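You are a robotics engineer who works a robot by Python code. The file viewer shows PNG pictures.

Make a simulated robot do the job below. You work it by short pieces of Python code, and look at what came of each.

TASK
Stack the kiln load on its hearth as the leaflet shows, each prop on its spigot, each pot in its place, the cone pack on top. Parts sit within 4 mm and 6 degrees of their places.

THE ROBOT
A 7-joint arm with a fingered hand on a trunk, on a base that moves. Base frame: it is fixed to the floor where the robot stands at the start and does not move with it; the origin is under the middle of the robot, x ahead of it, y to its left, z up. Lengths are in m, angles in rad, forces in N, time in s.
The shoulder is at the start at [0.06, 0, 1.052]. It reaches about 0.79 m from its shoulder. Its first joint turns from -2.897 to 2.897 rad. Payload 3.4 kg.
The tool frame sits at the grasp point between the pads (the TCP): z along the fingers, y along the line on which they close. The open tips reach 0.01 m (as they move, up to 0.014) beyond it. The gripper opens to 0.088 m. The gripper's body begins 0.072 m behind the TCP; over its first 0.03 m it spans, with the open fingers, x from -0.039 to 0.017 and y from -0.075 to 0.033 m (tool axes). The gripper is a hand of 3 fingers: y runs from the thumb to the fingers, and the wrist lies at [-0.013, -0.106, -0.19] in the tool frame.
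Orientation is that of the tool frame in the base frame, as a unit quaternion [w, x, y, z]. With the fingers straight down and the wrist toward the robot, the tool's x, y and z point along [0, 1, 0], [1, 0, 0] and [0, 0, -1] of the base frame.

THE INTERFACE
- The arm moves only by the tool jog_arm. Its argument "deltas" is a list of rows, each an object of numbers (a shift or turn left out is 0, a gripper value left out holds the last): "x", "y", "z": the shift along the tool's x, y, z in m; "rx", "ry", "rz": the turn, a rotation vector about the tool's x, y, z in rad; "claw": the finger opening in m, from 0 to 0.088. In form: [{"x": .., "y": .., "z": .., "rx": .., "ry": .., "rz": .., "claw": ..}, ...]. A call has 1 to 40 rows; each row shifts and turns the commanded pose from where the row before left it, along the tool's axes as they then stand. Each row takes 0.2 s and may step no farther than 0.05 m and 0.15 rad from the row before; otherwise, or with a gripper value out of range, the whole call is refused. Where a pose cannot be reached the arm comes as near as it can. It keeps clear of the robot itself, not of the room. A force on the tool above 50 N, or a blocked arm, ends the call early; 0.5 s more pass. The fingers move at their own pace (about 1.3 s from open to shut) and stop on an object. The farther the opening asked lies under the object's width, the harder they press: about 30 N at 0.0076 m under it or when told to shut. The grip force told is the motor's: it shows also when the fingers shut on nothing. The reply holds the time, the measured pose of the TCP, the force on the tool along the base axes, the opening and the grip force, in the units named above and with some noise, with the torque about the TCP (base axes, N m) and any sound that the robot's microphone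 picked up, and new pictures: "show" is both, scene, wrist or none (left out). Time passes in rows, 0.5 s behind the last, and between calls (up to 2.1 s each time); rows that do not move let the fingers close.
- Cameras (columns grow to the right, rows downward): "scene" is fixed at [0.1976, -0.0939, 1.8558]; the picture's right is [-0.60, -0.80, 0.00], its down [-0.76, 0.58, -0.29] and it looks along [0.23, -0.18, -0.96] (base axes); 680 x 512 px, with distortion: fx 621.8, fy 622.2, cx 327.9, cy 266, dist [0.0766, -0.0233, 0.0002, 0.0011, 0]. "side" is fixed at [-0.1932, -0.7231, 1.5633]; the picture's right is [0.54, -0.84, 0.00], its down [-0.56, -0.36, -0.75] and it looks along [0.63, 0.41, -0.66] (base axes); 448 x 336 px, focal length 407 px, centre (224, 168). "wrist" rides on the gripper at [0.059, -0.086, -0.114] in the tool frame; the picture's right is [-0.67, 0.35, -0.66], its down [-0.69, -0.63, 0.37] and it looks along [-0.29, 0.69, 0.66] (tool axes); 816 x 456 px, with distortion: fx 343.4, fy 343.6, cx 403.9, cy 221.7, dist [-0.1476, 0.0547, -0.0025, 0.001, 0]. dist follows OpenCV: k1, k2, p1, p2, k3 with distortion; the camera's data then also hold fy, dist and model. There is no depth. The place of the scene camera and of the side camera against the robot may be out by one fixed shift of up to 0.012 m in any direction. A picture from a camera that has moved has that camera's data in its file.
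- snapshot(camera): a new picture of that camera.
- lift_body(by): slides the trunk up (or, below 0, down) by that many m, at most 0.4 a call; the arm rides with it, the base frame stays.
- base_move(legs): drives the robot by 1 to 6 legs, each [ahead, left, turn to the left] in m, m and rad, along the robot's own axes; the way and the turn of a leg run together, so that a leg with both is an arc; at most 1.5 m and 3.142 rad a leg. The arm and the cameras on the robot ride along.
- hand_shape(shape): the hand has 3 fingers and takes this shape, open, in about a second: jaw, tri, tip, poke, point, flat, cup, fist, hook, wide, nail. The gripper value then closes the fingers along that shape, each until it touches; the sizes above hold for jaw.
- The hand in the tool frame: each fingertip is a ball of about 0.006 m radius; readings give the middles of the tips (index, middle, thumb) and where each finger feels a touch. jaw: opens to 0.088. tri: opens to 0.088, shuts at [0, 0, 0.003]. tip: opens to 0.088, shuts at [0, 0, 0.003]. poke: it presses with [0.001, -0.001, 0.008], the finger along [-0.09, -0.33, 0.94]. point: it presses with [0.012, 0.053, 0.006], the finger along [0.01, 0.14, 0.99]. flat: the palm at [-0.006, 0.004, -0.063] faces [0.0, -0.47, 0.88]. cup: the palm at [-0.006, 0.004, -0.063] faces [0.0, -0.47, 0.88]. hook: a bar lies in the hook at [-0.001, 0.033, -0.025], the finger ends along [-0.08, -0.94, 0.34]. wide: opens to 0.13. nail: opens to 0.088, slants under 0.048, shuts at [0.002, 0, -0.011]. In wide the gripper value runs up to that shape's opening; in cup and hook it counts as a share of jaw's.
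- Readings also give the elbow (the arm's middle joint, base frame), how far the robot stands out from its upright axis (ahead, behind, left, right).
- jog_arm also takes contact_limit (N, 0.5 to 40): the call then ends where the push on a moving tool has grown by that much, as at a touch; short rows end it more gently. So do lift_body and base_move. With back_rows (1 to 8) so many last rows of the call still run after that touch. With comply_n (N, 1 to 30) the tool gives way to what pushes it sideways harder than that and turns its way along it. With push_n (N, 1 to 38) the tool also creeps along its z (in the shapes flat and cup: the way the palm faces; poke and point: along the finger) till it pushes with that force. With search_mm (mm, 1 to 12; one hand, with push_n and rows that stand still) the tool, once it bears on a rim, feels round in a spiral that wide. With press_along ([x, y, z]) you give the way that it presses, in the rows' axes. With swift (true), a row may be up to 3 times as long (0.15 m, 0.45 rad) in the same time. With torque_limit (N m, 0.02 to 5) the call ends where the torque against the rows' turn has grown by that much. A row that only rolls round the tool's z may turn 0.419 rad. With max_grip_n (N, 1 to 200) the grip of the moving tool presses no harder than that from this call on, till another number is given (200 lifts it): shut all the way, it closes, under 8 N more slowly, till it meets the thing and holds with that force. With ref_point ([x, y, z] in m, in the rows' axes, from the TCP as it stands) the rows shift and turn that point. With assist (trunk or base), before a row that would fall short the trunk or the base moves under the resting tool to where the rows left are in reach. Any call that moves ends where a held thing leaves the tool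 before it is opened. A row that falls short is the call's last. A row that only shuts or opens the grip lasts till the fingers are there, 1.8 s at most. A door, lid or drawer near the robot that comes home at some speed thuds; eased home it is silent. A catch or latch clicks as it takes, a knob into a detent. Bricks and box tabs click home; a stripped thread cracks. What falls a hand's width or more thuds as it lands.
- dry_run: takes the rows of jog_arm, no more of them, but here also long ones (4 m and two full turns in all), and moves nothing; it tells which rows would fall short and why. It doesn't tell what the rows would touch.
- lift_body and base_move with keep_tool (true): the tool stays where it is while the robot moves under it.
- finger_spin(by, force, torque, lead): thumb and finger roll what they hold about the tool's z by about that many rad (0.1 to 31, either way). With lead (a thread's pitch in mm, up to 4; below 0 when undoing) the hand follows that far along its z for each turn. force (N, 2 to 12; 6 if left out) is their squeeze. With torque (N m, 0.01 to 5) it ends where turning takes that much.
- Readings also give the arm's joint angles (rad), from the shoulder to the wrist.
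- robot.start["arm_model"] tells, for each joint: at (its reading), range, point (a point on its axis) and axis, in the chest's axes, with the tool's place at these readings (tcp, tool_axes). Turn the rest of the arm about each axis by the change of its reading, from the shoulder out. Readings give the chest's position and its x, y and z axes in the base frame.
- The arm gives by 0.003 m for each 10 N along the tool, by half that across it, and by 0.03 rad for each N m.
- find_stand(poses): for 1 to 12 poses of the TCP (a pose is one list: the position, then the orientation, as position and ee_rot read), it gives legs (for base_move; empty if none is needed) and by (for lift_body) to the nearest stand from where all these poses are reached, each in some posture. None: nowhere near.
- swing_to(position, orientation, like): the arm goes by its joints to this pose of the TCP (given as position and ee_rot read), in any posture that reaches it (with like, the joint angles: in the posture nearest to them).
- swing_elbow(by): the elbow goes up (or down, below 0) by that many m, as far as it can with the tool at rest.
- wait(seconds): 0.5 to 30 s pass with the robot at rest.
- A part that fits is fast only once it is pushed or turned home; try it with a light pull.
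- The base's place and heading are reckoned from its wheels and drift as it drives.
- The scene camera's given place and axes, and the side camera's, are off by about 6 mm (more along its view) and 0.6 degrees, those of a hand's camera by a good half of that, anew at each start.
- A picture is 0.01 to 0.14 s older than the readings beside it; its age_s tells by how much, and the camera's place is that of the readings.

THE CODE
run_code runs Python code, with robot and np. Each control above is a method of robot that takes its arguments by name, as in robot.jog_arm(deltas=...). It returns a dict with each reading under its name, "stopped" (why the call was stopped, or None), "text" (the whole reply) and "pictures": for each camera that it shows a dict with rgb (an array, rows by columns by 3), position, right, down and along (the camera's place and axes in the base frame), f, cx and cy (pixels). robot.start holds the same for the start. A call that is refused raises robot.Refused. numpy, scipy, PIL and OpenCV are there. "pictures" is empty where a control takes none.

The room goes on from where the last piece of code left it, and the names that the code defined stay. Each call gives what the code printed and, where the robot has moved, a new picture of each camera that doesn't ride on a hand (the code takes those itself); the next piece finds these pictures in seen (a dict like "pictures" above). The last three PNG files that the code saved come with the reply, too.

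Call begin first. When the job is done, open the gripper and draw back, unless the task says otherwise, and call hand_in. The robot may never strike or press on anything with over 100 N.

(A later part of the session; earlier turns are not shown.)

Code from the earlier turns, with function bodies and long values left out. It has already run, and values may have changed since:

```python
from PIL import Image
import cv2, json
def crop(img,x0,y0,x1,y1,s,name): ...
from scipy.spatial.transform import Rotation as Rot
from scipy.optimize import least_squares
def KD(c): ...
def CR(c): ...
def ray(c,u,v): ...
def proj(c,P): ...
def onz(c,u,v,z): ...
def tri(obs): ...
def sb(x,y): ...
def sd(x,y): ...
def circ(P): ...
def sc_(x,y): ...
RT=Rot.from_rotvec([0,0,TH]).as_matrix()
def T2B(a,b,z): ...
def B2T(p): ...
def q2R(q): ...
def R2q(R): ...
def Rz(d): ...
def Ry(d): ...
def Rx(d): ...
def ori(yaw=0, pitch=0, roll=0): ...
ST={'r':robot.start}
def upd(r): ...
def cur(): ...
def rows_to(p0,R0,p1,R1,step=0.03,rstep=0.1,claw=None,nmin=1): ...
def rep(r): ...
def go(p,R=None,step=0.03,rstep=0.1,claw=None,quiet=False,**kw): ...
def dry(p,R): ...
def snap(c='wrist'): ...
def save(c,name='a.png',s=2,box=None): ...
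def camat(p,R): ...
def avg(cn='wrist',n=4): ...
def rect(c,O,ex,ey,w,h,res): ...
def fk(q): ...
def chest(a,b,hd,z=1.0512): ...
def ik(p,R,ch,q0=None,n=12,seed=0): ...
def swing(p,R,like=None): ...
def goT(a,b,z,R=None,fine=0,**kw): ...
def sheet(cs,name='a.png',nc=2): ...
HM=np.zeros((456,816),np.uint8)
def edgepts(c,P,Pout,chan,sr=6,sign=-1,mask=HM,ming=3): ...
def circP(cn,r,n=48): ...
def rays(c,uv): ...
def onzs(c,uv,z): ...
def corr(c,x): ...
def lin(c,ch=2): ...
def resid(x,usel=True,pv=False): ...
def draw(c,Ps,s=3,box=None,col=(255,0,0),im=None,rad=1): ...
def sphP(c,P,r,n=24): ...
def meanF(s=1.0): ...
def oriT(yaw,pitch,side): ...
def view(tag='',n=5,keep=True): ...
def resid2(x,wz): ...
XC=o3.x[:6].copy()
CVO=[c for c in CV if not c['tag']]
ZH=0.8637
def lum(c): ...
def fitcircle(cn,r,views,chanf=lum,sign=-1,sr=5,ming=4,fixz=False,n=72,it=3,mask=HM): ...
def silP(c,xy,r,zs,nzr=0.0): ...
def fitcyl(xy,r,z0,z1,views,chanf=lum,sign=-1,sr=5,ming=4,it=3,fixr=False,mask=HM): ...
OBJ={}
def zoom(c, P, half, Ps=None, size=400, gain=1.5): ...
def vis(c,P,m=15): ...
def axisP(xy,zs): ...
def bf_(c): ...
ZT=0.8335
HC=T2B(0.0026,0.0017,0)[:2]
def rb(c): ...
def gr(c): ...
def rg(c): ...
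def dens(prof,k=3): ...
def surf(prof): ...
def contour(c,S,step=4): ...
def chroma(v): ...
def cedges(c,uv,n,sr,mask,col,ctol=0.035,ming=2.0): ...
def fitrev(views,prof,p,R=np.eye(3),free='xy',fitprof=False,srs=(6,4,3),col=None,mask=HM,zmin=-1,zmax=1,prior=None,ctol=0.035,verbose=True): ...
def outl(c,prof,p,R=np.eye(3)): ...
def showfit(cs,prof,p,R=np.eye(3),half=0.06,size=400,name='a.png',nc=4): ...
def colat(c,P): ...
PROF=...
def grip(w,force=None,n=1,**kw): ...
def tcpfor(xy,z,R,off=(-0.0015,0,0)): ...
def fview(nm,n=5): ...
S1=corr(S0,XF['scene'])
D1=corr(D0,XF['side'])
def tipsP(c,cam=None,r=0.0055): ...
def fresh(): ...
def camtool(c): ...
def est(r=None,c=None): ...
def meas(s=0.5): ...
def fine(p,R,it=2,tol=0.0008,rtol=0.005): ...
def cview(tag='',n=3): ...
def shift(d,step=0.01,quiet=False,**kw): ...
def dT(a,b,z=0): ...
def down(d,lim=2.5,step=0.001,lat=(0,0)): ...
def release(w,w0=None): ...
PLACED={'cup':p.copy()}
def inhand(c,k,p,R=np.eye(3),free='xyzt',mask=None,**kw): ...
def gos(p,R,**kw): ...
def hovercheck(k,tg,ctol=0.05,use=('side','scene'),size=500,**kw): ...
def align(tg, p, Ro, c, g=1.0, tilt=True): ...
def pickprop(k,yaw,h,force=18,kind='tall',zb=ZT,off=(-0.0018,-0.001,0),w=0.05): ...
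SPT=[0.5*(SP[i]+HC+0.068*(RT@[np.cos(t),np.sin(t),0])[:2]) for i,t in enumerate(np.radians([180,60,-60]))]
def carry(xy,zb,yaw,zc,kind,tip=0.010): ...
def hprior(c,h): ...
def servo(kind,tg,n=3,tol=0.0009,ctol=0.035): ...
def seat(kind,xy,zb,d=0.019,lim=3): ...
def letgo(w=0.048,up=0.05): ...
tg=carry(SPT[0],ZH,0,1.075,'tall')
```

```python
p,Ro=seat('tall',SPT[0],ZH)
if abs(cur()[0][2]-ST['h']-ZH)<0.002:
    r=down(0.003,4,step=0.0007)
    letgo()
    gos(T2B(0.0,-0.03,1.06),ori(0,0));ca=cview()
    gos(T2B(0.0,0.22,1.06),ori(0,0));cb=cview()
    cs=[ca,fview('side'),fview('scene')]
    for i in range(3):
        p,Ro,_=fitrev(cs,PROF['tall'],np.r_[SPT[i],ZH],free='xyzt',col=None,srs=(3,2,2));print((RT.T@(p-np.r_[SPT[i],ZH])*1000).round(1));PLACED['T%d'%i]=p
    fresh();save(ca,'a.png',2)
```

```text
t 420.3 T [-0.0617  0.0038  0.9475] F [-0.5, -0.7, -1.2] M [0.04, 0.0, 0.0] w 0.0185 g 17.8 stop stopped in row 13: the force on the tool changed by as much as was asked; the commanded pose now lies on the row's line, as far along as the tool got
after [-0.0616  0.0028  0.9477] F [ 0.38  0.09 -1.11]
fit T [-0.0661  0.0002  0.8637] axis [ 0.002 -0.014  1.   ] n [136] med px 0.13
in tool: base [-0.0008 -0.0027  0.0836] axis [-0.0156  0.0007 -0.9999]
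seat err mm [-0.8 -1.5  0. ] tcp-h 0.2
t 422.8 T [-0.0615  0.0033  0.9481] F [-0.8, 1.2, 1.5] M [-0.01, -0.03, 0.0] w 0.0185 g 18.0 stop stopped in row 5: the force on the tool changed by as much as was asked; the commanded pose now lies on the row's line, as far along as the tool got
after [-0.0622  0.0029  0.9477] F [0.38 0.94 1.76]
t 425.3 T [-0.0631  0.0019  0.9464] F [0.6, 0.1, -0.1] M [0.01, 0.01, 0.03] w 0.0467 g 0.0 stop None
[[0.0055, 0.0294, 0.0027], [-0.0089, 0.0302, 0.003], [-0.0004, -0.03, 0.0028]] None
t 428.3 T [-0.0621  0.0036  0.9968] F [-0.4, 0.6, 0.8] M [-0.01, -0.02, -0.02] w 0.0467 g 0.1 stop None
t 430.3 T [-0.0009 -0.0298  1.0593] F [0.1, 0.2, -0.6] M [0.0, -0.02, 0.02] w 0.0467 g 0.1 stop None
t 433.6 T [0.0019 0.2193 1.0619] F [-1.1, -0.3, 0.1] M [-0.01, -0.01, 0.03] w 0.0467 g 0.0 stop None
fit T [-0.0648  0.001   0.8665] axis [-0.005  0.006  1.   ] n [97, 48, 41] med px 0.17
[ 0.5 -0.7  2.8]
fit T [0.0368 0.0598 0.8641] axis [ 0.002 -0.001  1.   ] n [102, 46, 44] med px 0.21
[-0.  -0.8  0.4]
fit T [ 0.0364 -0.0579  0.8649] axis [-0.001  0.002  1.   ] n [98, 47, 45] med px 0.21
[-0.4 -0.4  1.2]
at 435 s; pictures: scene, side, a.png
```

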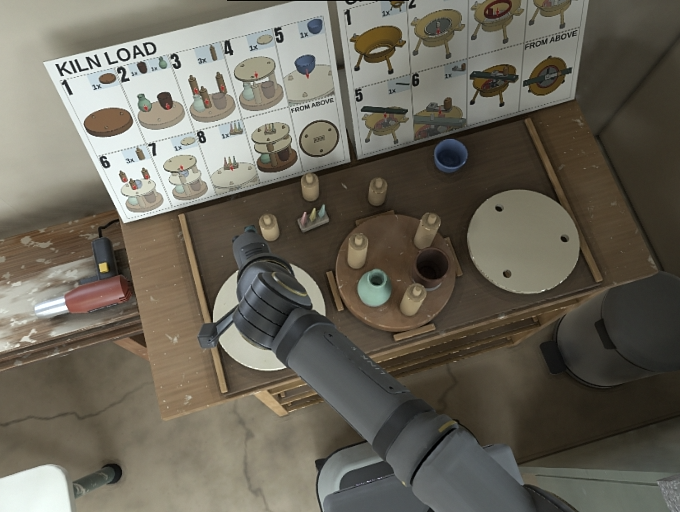

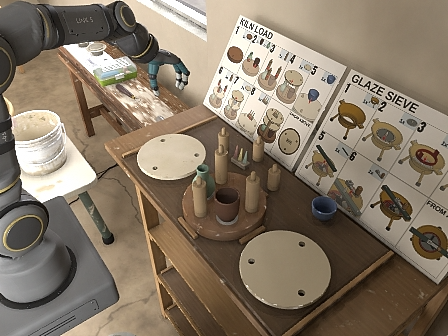

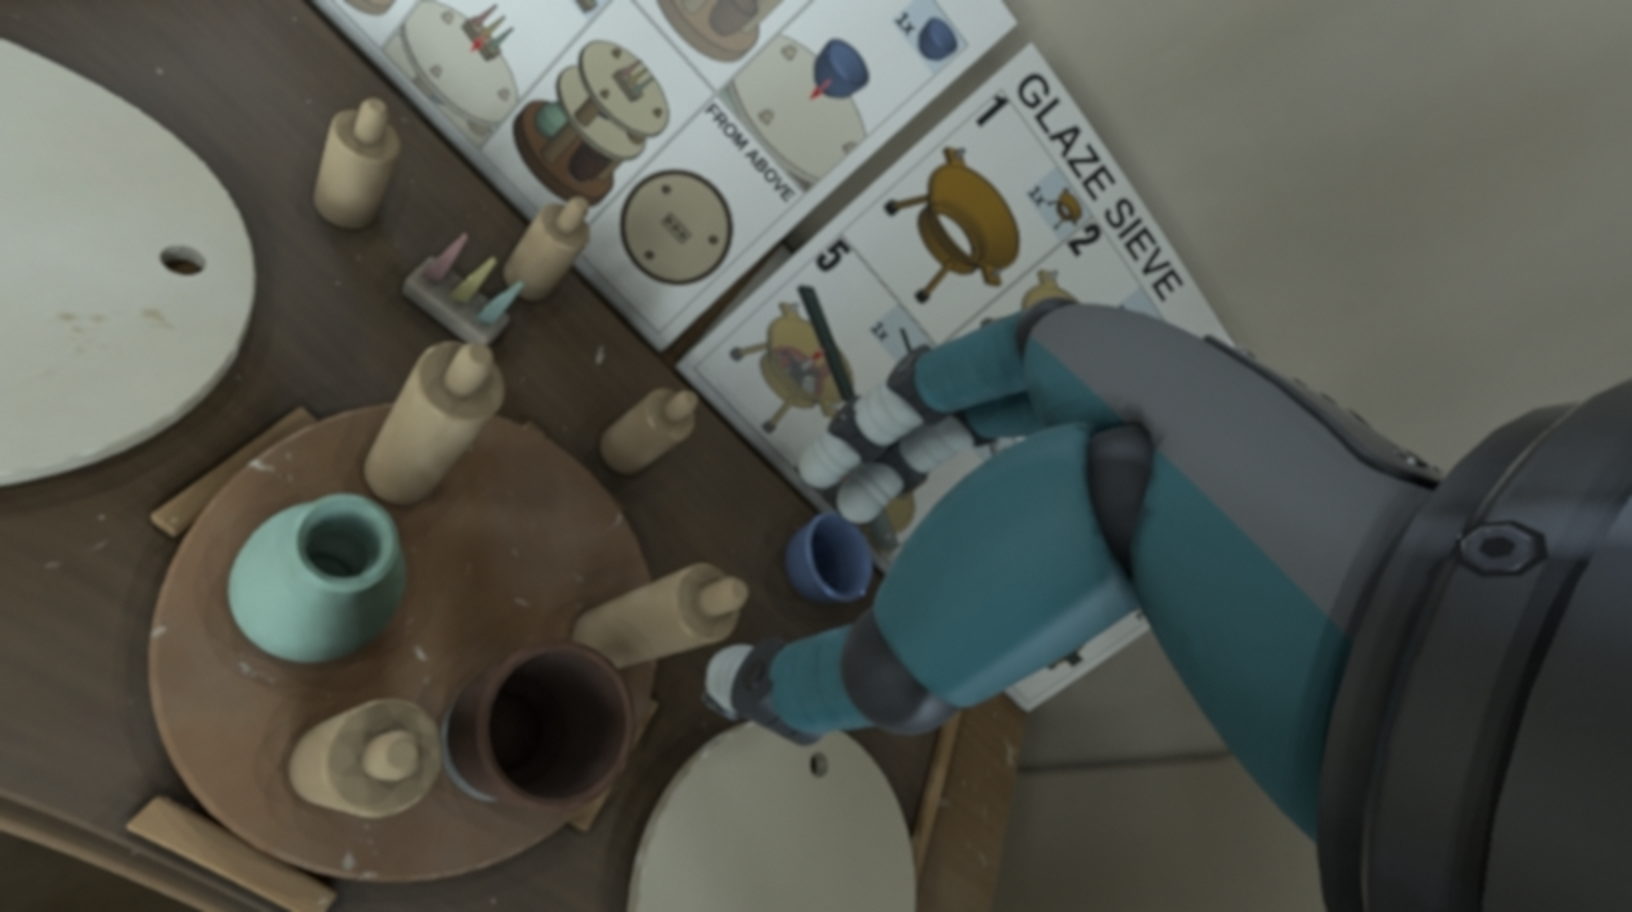

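```python
HOLES={}
h0={'L':[(0.4634,-0.2092),(0.4647,-0.0931),(0.3637,-0.1507)],'R':[(0.3455,-0.5675),(0.24,-0.616),(0.2507,-0.5)]}
c0={'L':np.array([0.4311,-0.1517]),'R':np.array([0.2784,-0.5603])}
for k in 'LR':
    HOLES[k]=[]
    for h in h0[k]:
        xy=OBJ[k]+(np.array(h)-c0[k])*1.015;P=np.r_[xy,ZH]
        vs=[c for c in CVO+[ca] if vis(c,P)]+[S1,D1]
        x,n,m=fitcircle(P,0.0072,vs,sign=1,sr=3,ming=6,fixz=True,n=32);HOLES[k].append(x[:2])
        d=B2T(x[:3])-B2T(np.r_[OBJ[k],ZH]);print(k,B2T(x[:3]),round(x[3],4),n,round(m,2),'r',round(np.hypot(*d[:2]),4),'deg from front',round(np.degrees(np.arctan2(d[1],-d[0])),1))
    print(B2T([*np.mean(HOLES[k],0),0]),B2T([*OBJ[k],0]))
def rim(cn,deg,r,z,pitch=90):
    t=np.radians(deg);return np.r_[cn[:2],z]+dT(-r*np.cos(t),r*np.sin(t)),ori(-deg,pitch,180)
for ch in [(-0.48,0.04,0,1.05),(-0.48,0.04,0,0.9),(-0.62,0.04,0,1.05)]:
  for nm,(p,R) in [('Lpre',rim(OBJ['L'],9,0.13,0.86)),('Lpick',rim(OBJ['L'],9,0.06,0.86)),('place1',rim(HC,28,0.06,0.96)),('out1',rim(HC,28,0.13,0.96))]:
    o=ik(p,R,chest(*ch),n=6);print(ch,nm,[(round(m,2),q.round(2),e.round(2)) for m,q,e in o[:1]])
```

```text
L [0.0432 0.1799 0.8637] 0.0067 320 0.14 r 0.0682 deg from front -140.0
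L [0.0031 0.2904 0.8637] 0.0067 161 0.2 r 0.0678 deg from front 100.3
L [-0.0727  0.2005  0.8637] 0.0068 224 0.16 r 0.0677 deg from front -20.0
[-0.0088  0.2236  0.    ] [-0.0091  0.2237  0.    ]
R [ 0.0557 -0.2027  0.8637] 0.0067 301 0.19 r 0.068 deg from front 165.6
R [-0.0278 -0.2857  0.8637] 0.0066 153 0.19 r 0.0685 deg from front -75.1
R [-0.058  -0.1719  0.8637] 0.0068 181 0.11 r 0.0675 deg from front 45.0
[-0.01   -0.2201  0.    ] [-0.0102 -0.2196  0.    ]
(-0.48, 0.04, 0, 1.05) Lpre [(np.float64(0.18), array([-0.73,  0.58,  0.46,  2.39, -1.72,  1.11, -0.32]), array([-0.3 ,  0.16,  1.25]))]
(-0.48, 0.04, 0, 1.05) Lpick [(np.float64(0.27), array([-0.49,  0.62,  0.47,  2.3 , -1.9 ,  1.05, -0.44]), array([-0.27,  0.14,  1.24]))]
(-0.48, 0.04, 0, 1.05) place1 []
(-0.48, 0.04, 0, 1.05) out1 []
(-0.48, 0.04, 0, 0.9) Lpre [(np.float64(0.16), array([ 0.53,  0.26,  1.78,  2.41, -1.37,  1.21, -0.9 ]), array([-0.35,  0.04,  1.15]))]
(-0.48, 0.04, 0, 0.9) Lpick [(np.float64(0.25), array([ 0.27,  0.1 ,  1.25,  2.31, -1.39,  0.92, -1.02]), array([-0.37,  0.06,  1.16]))]
(-0.48, 0.04, 0, 0.9) place1 [(np.float64(0.19), array([ 1.5 ,  0.8 ,  2.25,  2.38, -1.54,  1.44, -1.43]), array([-0.38, -0.13,  1.1 ]))]
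(-0.48, 0.04, 0, 0.9) out1 [(np.float64(0.08), array([ 1.41,  0.85,  2.43,  2.49, -1.42,  1.65, -1.29]), array([-0.37, -0.13,  1.09]))]
(-0.62, 0.04, 0, 1.05) Lpre [(np.float64(0.49), array([-0.34,  0.73,  0.49,  2.07, -1.96,  1.  , -0.62]), array([-0.38,  0.12,  1.22]))]
(-0.62, 0.04, 0, 1.05) Lpick [(np.float64(0.69), array([-0.25,  0.82,  0.47,  1.87, -2.  ,  0.89, -0.77]), array([-0.36,  0.11,  1.21]))]
(-0.62, 0.04, 0, 1.05) place1 [(np.float64(0.52), array([ 0.45,  0.52,  0.79,  2.04, -1.83,  0.86, -1.03]), array([-0.41, -0.  ,  1.26]))]
(-0.62, 0.04, 0, 1.05) out1 [(np.float64(0.32), array([ 0.4 ,  0.37,  0.86,  2.25, -1.76,  0.91, -0.89]), array([-0.44,  0.02,  1.28]))]
at 435 s; pictures: none, as the robot has not moved
```

```python
gos(T2B(0.0,0.22,1.16),ori(0,0))
r=upd(robot.base_move(legs=[[-0.16,0,0]]));rep(r);print(r['robot x, y, heading'],B2T(r['chest position']))
p,R=T2B(-0.17,0.245,1.12),ori(-9,90,180)
ch=(np.array(r['chest position']),np.array(r['chest axes']).T)
o=ik(p,R,ch,q0=np.array([-0.3,0.5,0.47,1.9,-2.0,0.9,-0.7]),n=1);print(o)
r=swing(p,R,o[0][1]);meas()
c=cview();fresh();save(c,'a.png',2)
```

```text
t 436.0 T [-0.0017  0.2217  1.1577] F [-0.3, -0.4, 0.1] M [-0.01, 0.01, 0.0] w 0.0469 g 0.0 stop None
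t 438.2 T [-0.1631  0.2234  1.1584] F [0.5, -0.4, -0.5] M [0.03, -0.01, 0.04] w 0.0469 g 0.1 stop None
[-0.2208, -0.1003, -0.367] [-0.642   0.0365  1.0559]
[(np.float64(0.6115407190858178), array([-0.5035,  0.0196,  0.348 ,  1.9541, -1.0574,  0.8882, -1.5523]), array([-0.5542,  0.0634,  1.3159]))]
t 440.9 T [-0.1703  0.2468  1.1199] F [-0.2, -0.3, 0.2] M [-0.01, 0.0, 0.03] w 0.0469 g 0.0 stop None
[-0.417, 0.016, 0.431, 1.955, -1.054, 0.885, -1.559]
at 442 s; pictures: scene, side, a.png
```

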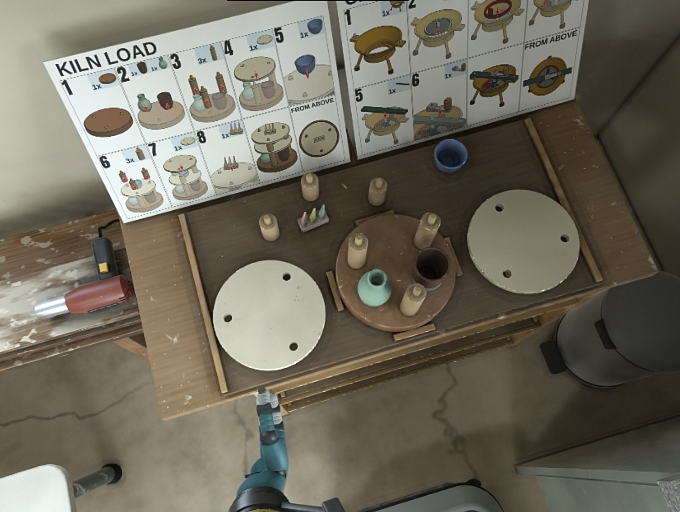

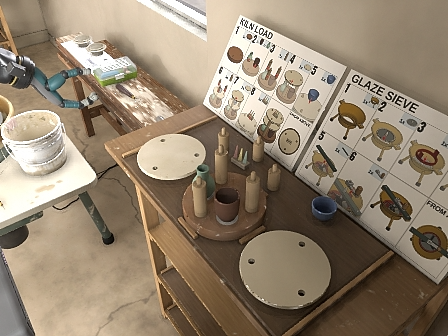

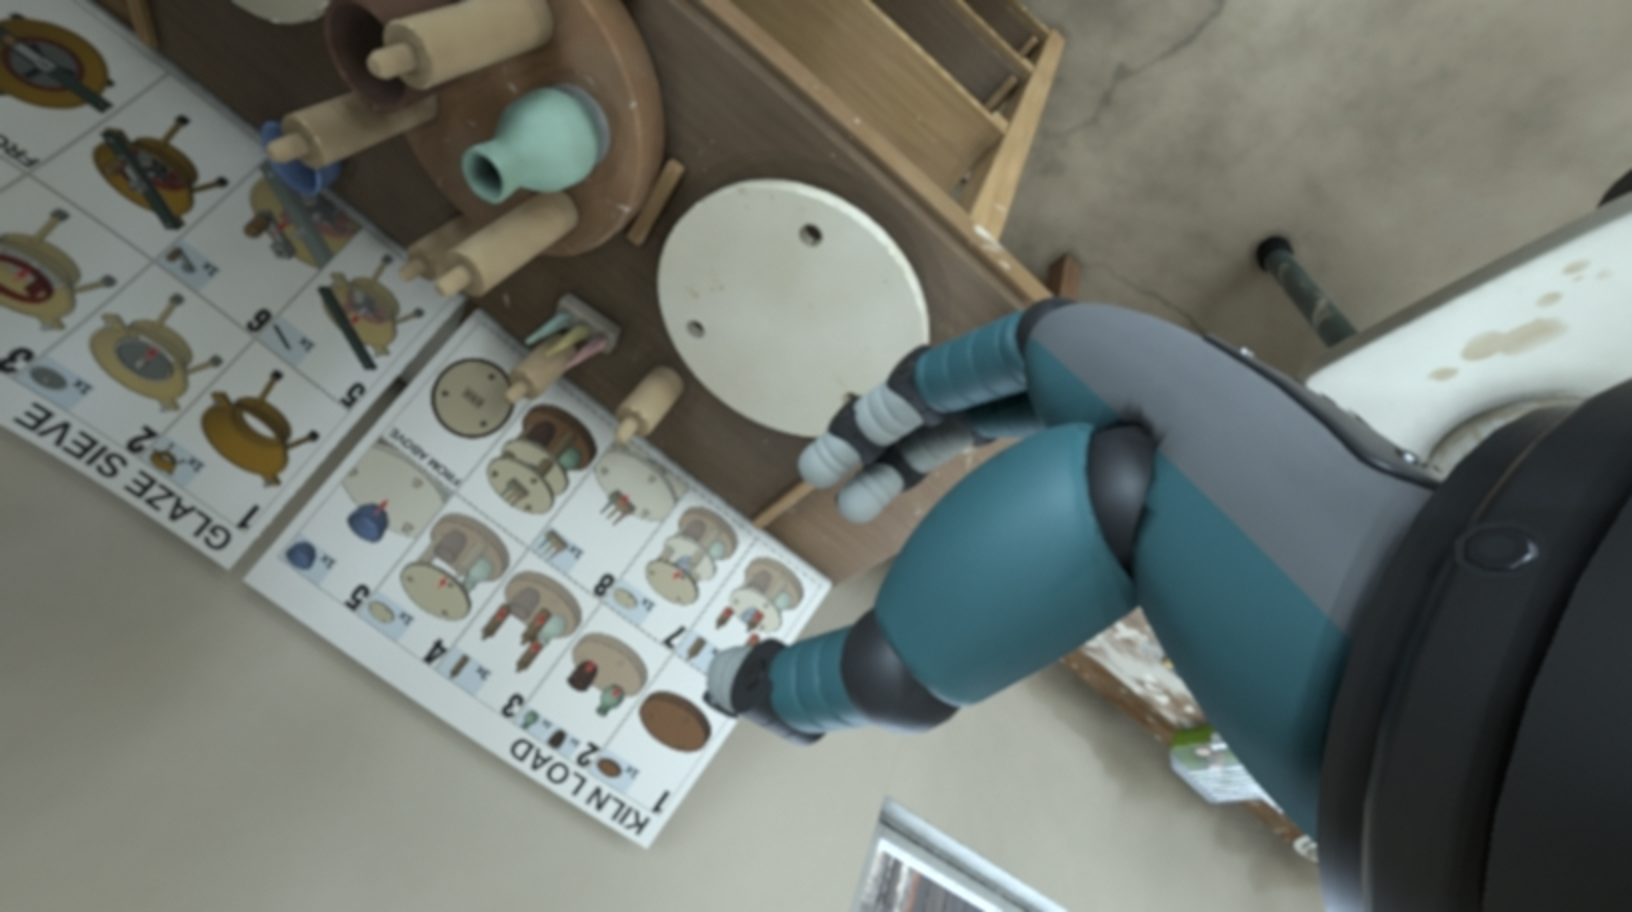

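```python
R=ori(-9,90,180)
gos(T2B(-0.17,0.245,0.92),R,claw=0.022);c1=cview()
print(ST['r']['joint angles'],ST['r']['fingertips'])
print(dry(T2B(-0.17,0.245,0.79),R))
gos(T2B(-0.17,0.245,0.79),R,contact_limit=5,step=0.01);c2=cview()
fresh()
sheet([zoom(c2,np.r_[OBJ['L'],0.845],0.12,None,1200,1.6)[400:800]],'a.png',1)
def toolplane(c,x,name):
    res=0.00012;O=c['tcp']+c['R']@[x,-0.06,-0.09]
    im=rect(c,O,c['R'][:,2],c['R'][:,1],0.11,0.12,res).copy()
    for k in range(12):
        v=int(k*0.01/res);cv2.line(im,(v,0),(v,im.shape[0]),(255,255,0) if k==9 else (120,120,255),1);cv2.line(im,(0,v),(im.shape[1],v),(255,255,0) if k==6 else (120,120,255),1)
    Image.fromarray(im).save(name)
toolplane(c1,0.006,'b.png')
save(c2,'c.png',1)
```

```text
t 443.9 T [-0.1705  0.2432  0.9186] F [0.6, 0.0, -0.2] M [-0.01, -0.03, -0.02] w 0.0198 g 0.1 stop None
[-0.585, 0.473, 0.276, 2.143, -1.73, 0.833, -0.716] [[0.0047, 0.0162, 0.0034], [-0.0086, 0.0173, 0.0027], [0.0003, -0.0188, 0.0032]]
every row is in reach
fingertips at the last pose, as now bent (base frame): [[0.291, -0.076, 0.774], [0.297, -0.064, 0.773], [0.293, -0.071, 0.808]]
t 450.6 T [-0.171   0.2457  0.7903] F [-0.4, -0.3, -0.2] M [0.0, 0.02, 0.04] w 0.0203 g 0.1 stop None
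at 452 s; pictures: scene, side, a.png, b.png, c.png
```

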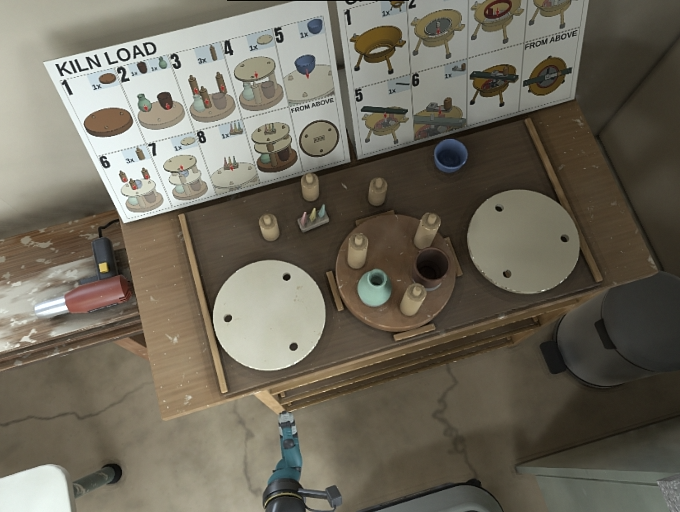

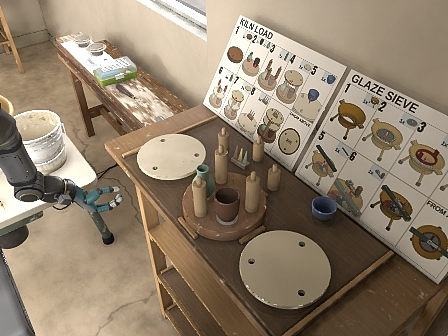

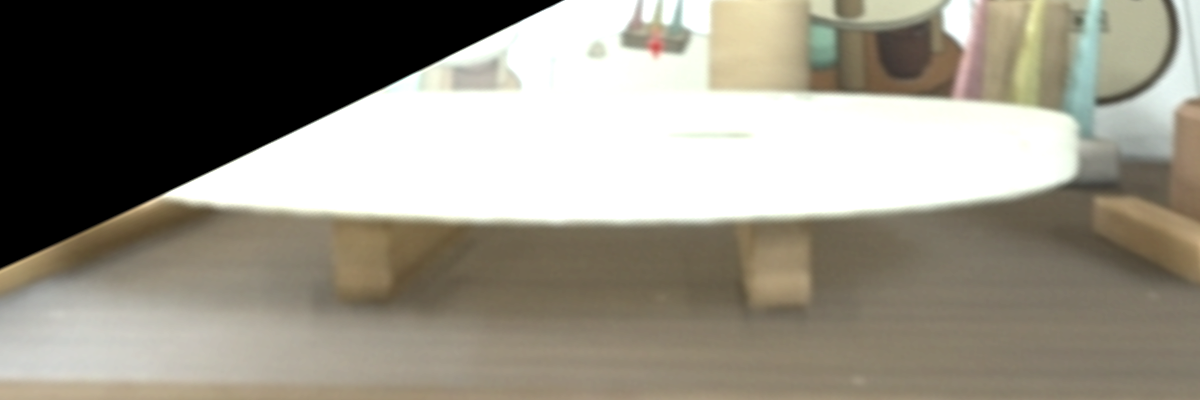

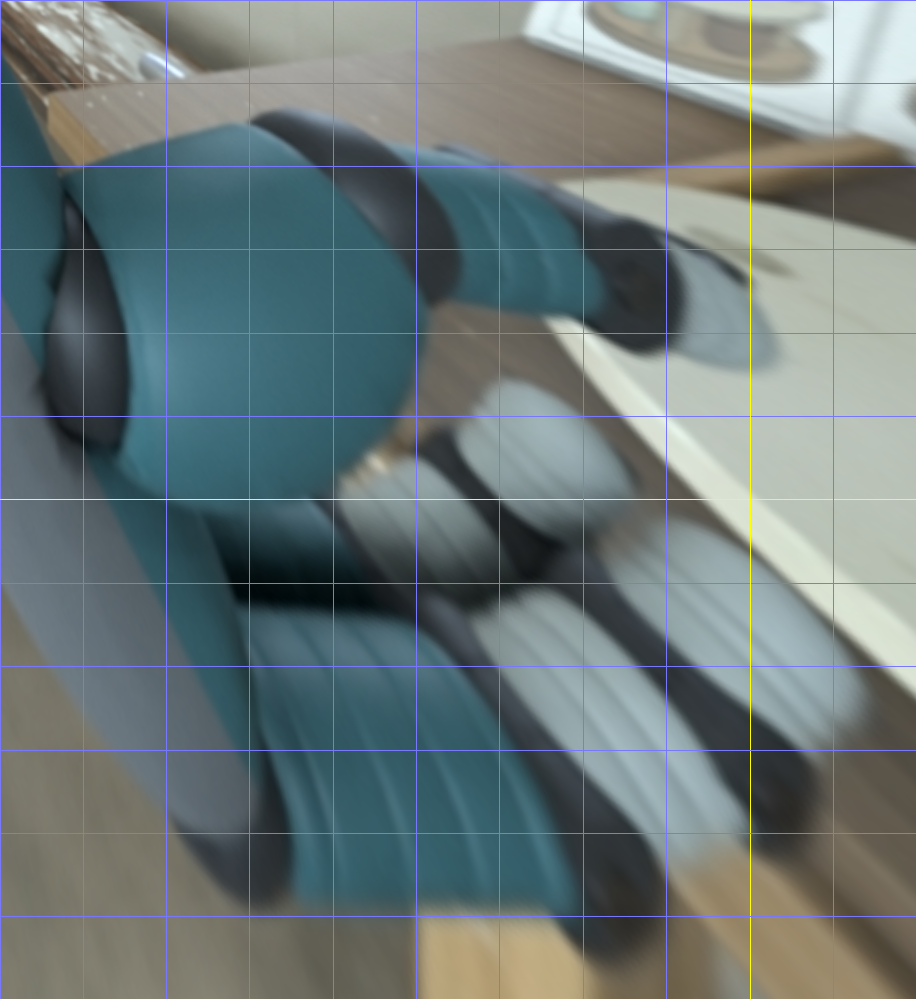

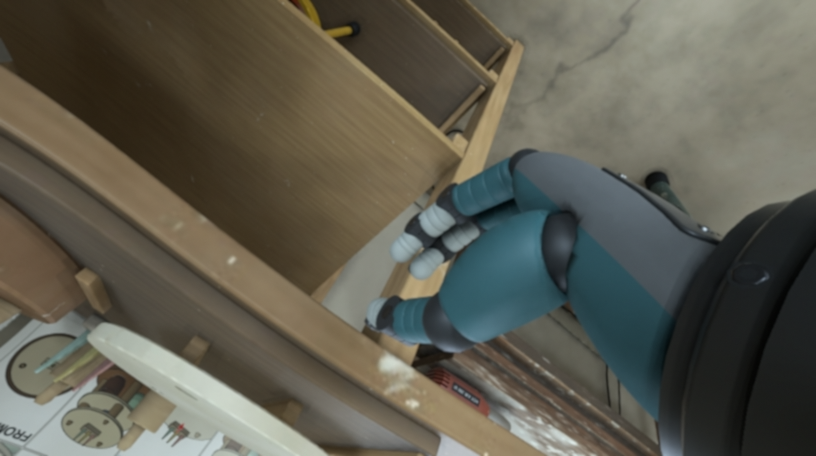

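```python
gos(T2B(-0.17,0.245,0.90),R,step=0.015)
gos(T2B(-0.15,0.20,0.95),ori(-20,90,180));c3=cview()
def items_now():
    it=[('tall',np.r_[SPT[i],ZH]) for i in range(3)]+[('vase',PLACED['vase']),('cup',PLACED['cup'])]
    it+=[('short',np.r_[OBJ[k],ZT]) for k in ('s1','s2','s3')]+[('shelf',np.r_[OBJ[k],ZH-0.01]) for k in 'LR']
    return it
PROF['shelf']=np.array([(0,0.0913),(0.001,0.0923),(0.009,0.0923),(0.010,0.0913)])
def xform(c,x):
    # robot-reported frame -> my world frame: turn about the hearth, then shift
    Rr=Rot.from_rotvec([0,0,x[3]]).as_matrix();c2=dict(c);o=np.r_[HC,0]
    c2['position']=Rr@(c['position']-o)+o+x[:3]
    for k in ('right','down','along'): c2[k]=Rr@c[k]
    if 'tcp' in c: c2['tcp']=Rr@(c['tcp']-o)+o+x[:3];c2['R']=Rr@c['R']
    return c2
def register(views,items,srs=(10,6,3,2),x=None,mask=HM):
    x=np.zeros(4) if x is None else x.copy()
    for sr in srs:
        obs=[]
        for c0 in views:
            c=xform(c0,x)
            for k,p in items:
                S=surf(dens(PROF[k]))+p;Q=(S.reshape(-1,3)-c['position'])@CR(c).T
                if Q[:,2].min()<0.02 or (np.hypot(Q[:,0],Q[:,1])/Q[:,2]).max()>1.8: continue
                ct=contour(c,S)
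                if ct is None: continue
                idx,n,uv=ct;ok,e=cedges(c,uv,n,sr,mask,None,ming=4)
                if ok.sum()>3: obs.append((c0,S.reshape(-1,3)[idx][ok],n[ok],e[ok]))
        o=least_squares(lambda y:np.concatenate([((proj(xform(c0,y),L)-e)*n).sum(1) for c0,L,n,e in obs]+[y*30]),x,loss='cauchy',f_scale=0.6,x_scale=0.001);x=o.x
    print('reg T mm',(RT.T@x[:3]*1000).round(1),'deg',round(np.degrees(x[3]),2),'n',len(o.fun),'med',round(float(np.median(np.abs(o.fun))),2));return x
for v in (c1,c2,c3): register([v],items_now())
xr=register([c1,c2,c3],items_now())
cc=xform(c2,xr)
fresh()
im=draw(xform(c3,xr),np.vstack([outl(xform(c3,xr),PROF[k],p) for k,p in items_now() if vis(c3,p+[0,0,.03],5)]),2);Image.fromarray(im).save('a.png')
bl=B2T(np.r_[OBJ['L'],0])[1]
G=[T2B(a,bl+b,ZT) for a in (-0.12,-0.10,-0.08,-0.06) for b in np.arange(-0.06,0.0601,0.005)]
sheet([zoom(cc,np.r_[OBJ['L'],0.84],0.12,np.array(G),1400,1.2)[550:1050],zoom(xform(c1,xr),T2B(-0.09,bl,0.84),0.08,np.array(G),1400,1.3)[300:1200]],'b.png',1)
```

```text
t 453.8 T [-0.1692  0.2446  0.8985] F [0.1, -0.5, -0.3] M [0.0, 0.01, 0.0] w 0.0203 g 0.0 stop None
t 455.5 T [-0.1506  0.2011  0.9487] F [-0.5, -0.4, -0.8] M [0.02, 0.0, 0.02] w 0.0203 g 0.1 stop None
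reg T mm [-1.7 -2.6  0.3] deg -0.3 n 648 med 0.47
reg T mm [ 0.7 -2.2  0.5] deg 0.18 n 333 med 0.31
reg T mm [-0.9 -1.   0.1] deg 0.01 n 858 med 0.47
reg T mm [-0.2 -1.9  0.4] deg 0.06 n 1753 med 0.56
at 456 s; pictures: scene, side, a.png, b.png
```

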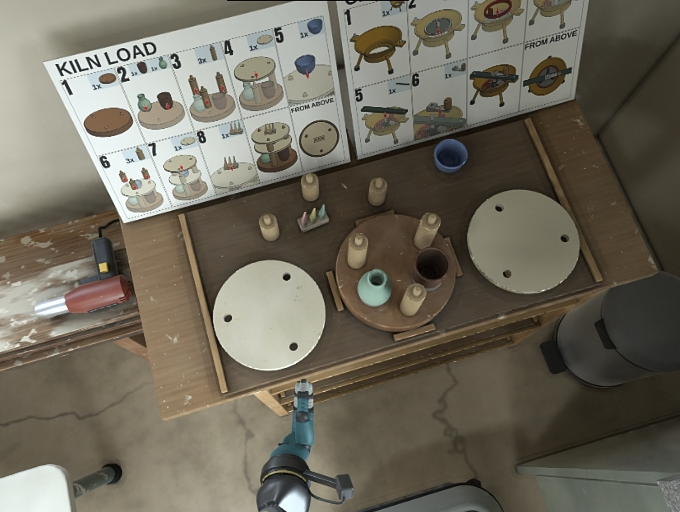

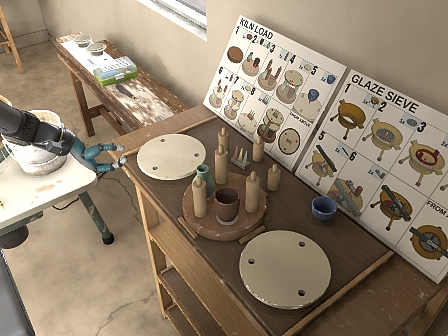

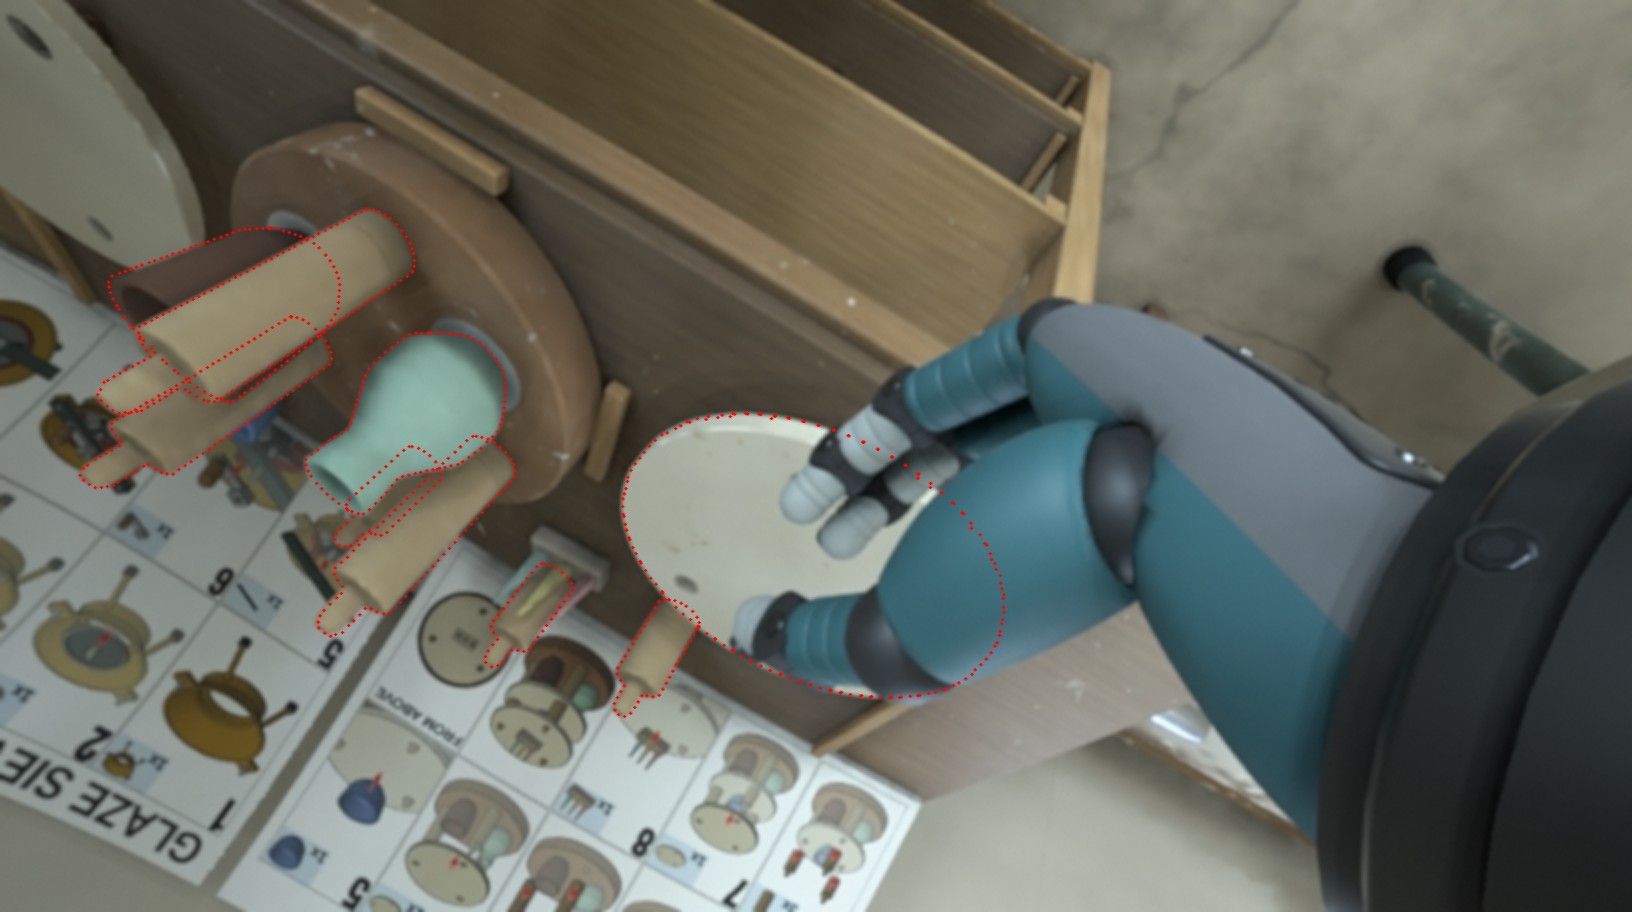

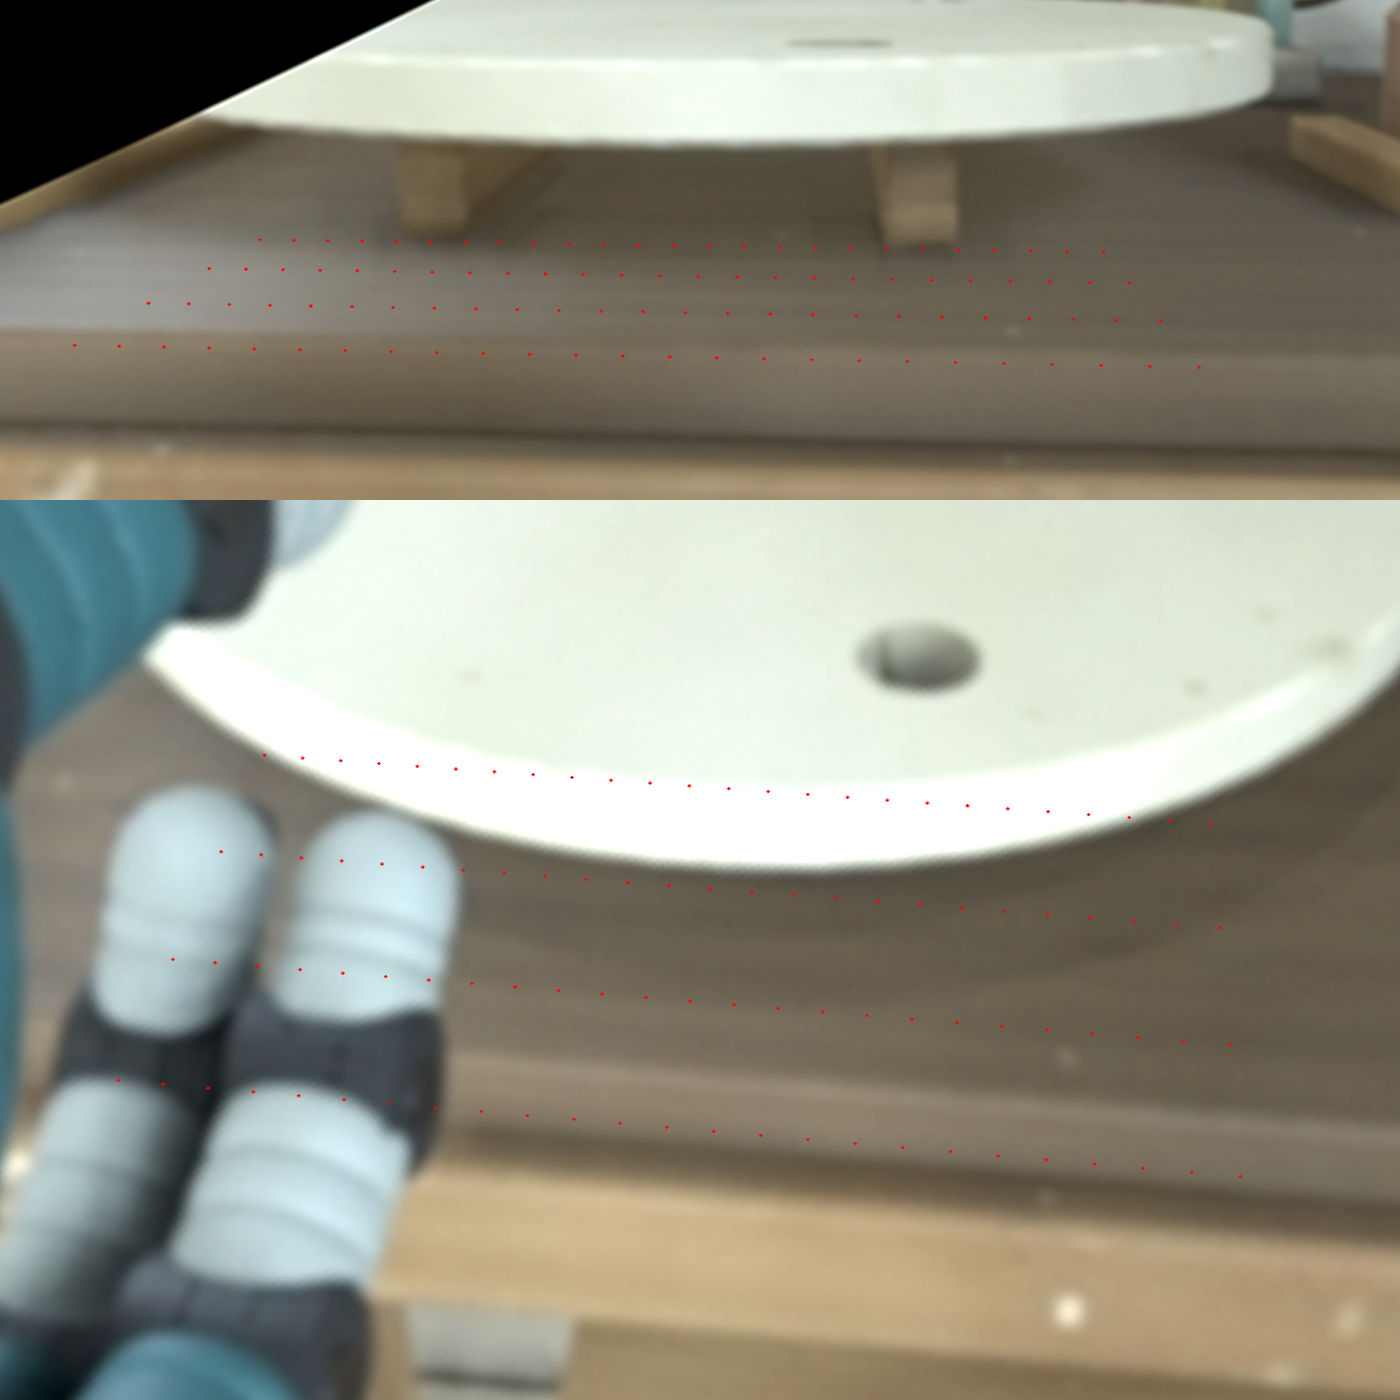

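```python
XR=xr.copy()
def r2w(p,R):
    Rr=Rot.from_rotvec([0,0,XR[3]]).as_matrix();o=np.r_[HC,0];return Rr@(np.array(p)-o)+o+XR[:3],Rr@R
def cur(): return r2w(np.array(ST['r']['position']),q2R(ST['r']['ee_rot']))
def meas(s=0.5):
    r=upd(robot.wait(seconds=s));p,R=est(r)
    ST['r']=dict(r);ST['r']['position']=p;ST['r']['ee_rot']=R2q(R);ST['F']=np.array(r['mean force']);ST['M']=np.array(r['wrist_torque'])
    return cur()
def cview(tag='',n=3):
    meas();c=avg('wrist',n);c['tcp'],c['R']=camtool(c);c['tips']=ST['r']['fingertips'];c['tag']=tag
    return xform(corr(c,XC),XR)
meas()
gos(T2B(-0.15,0.2,1.2),ori(-9,90,180))
for roll in (90,270):
    print(roll,dry(T2B(-0.10,0.15,1.38),ori(0,104,roll))[:250])
```

```text
t 459.3 T [-0.1518  0.2009  1.1994] F [0.0, 0.5, -1.1] M [0.0, -0.01, -0.03] w 0.0203 g 0.1 stop None
90 every row is in reach
fingertips at the last pose, as now bent (base frame): [[0.321, -0.199, 1.385], [0.323, -0.201, 1.371], [0.333, -0.168, 1.38]]
270 every row is in reach
fingertips at the last pose, as now bent (base frame): [[0.334, -0.17, 1.376], [0.33, -0.168, 1.389], [0.32, -0.201, 1.38]]
at 460 s; pictures: scene, side
```

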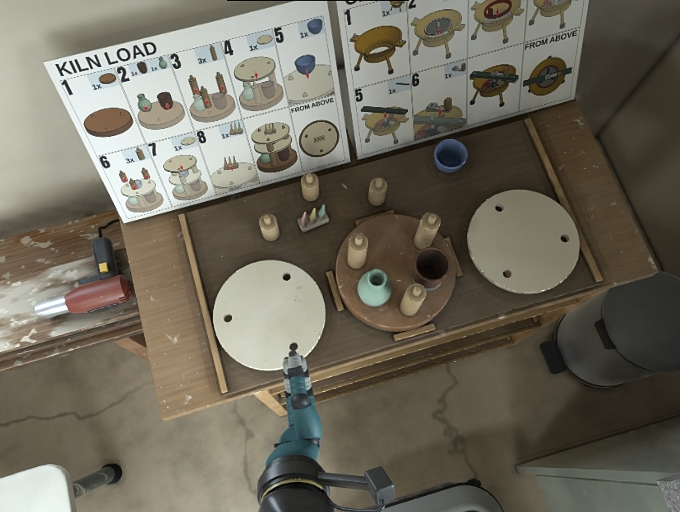

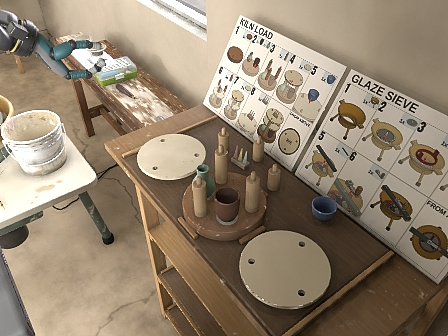

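```python
gos(T2B(-0.10,0.15,1.38),ori(0,104,90));print(ST['r']['joint angles'])
def profimg(label):
    p,R=meas();c=fview('scene',3);res=0.00025;O=p+R@[0.003,-0.065,-0.10]
    im=rect(c,O,R[:,2],R[:,1],0.125,0.13,res);im=np.clip(im*1.3,0,255).astype(np.uint8)
    for k in range(13):
        v=int(k*0.01/res);cv2.line(im,(v,0),(v,im.shape[0]),(255,255,0) if k==10 else (255,120,120),1);v+=20;cv2.line(im,(0,v),(im.shape[1],v),(255,255,0) if k==6 else (255,120,120),1)
    for t in ST['r']['fingertips']: cv2.circle(im,(int((t[2]+0.1)/res),int((t[1]+0.065)/res)),3,(255,0,0),-1)
    cv2.putText(im,label,(5,15),0,0.6,(255,255,255),2);print(label,ST['r']['gripper_width'],ST['r']['fingertips']);return im
ims=[]
for sh in ('jaw','tri','wide'):
    r=upd(robot.hand_shape(shape=sh))
    for w in (0.02,0.006):
        upd(robot.jog_arm(deltas=[{'claw':w}]));upd(robot.wait(seconds=1));ims.append(profimg('%s %g'%(sh,w)))
fresh();sheet([ims[i] for i in (0,2,4,1,3,5)],'a.png',3)
```

```text
t 463.6 T [-0.101   0.1503  1.379 ] F [-0.5, 1.0, -0.7] M [0.04, 0.05, -0.01] w 0.0203 g 0.1 stop None
[-0.443, 0.099, 0.215, 1.548, -1.808, 1.332, -2.866]
jaw 0.02 0.0209 [[0.0054, 0.0155, 0.0027], [-0.0089, 0.0155, 0.003], [0.0001, -0.0158, 0.0024]]
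jaw 0.006 0.0062 [[0.0056, 0.0098, 0.0048], [-0.0095, 0.0086, 0.0036], [0.0, -0.01, 0.0027]]
tri 0.02 0.0206 [[0.0069, 0.0164, 0.0028], [-0.007, 0.0164, 0.0029], [-0.0001, -0.0173, 0.0026]]
tri 0.006 0.006 [[0.0066, 0.0085, 0.004], [-0.0072, 0.0085, 0.0032], [-0.0001, -0.0086, 0.0024]]
wide 0.02 0.0193 [[0.0055, 0.0164, 0.0027], [-0.0091, 0.0165, 0.0044], [-0.0004, -0.0168, 0.0022]]
wide 0.006 0.0047 [[0.0045, 0.0082, 0.0029], [-0.009, 0.0098, 0.0039], [0.0005, -0.0089, 0.0033]]
at 487 s; pictures: scene, side, a.png
```

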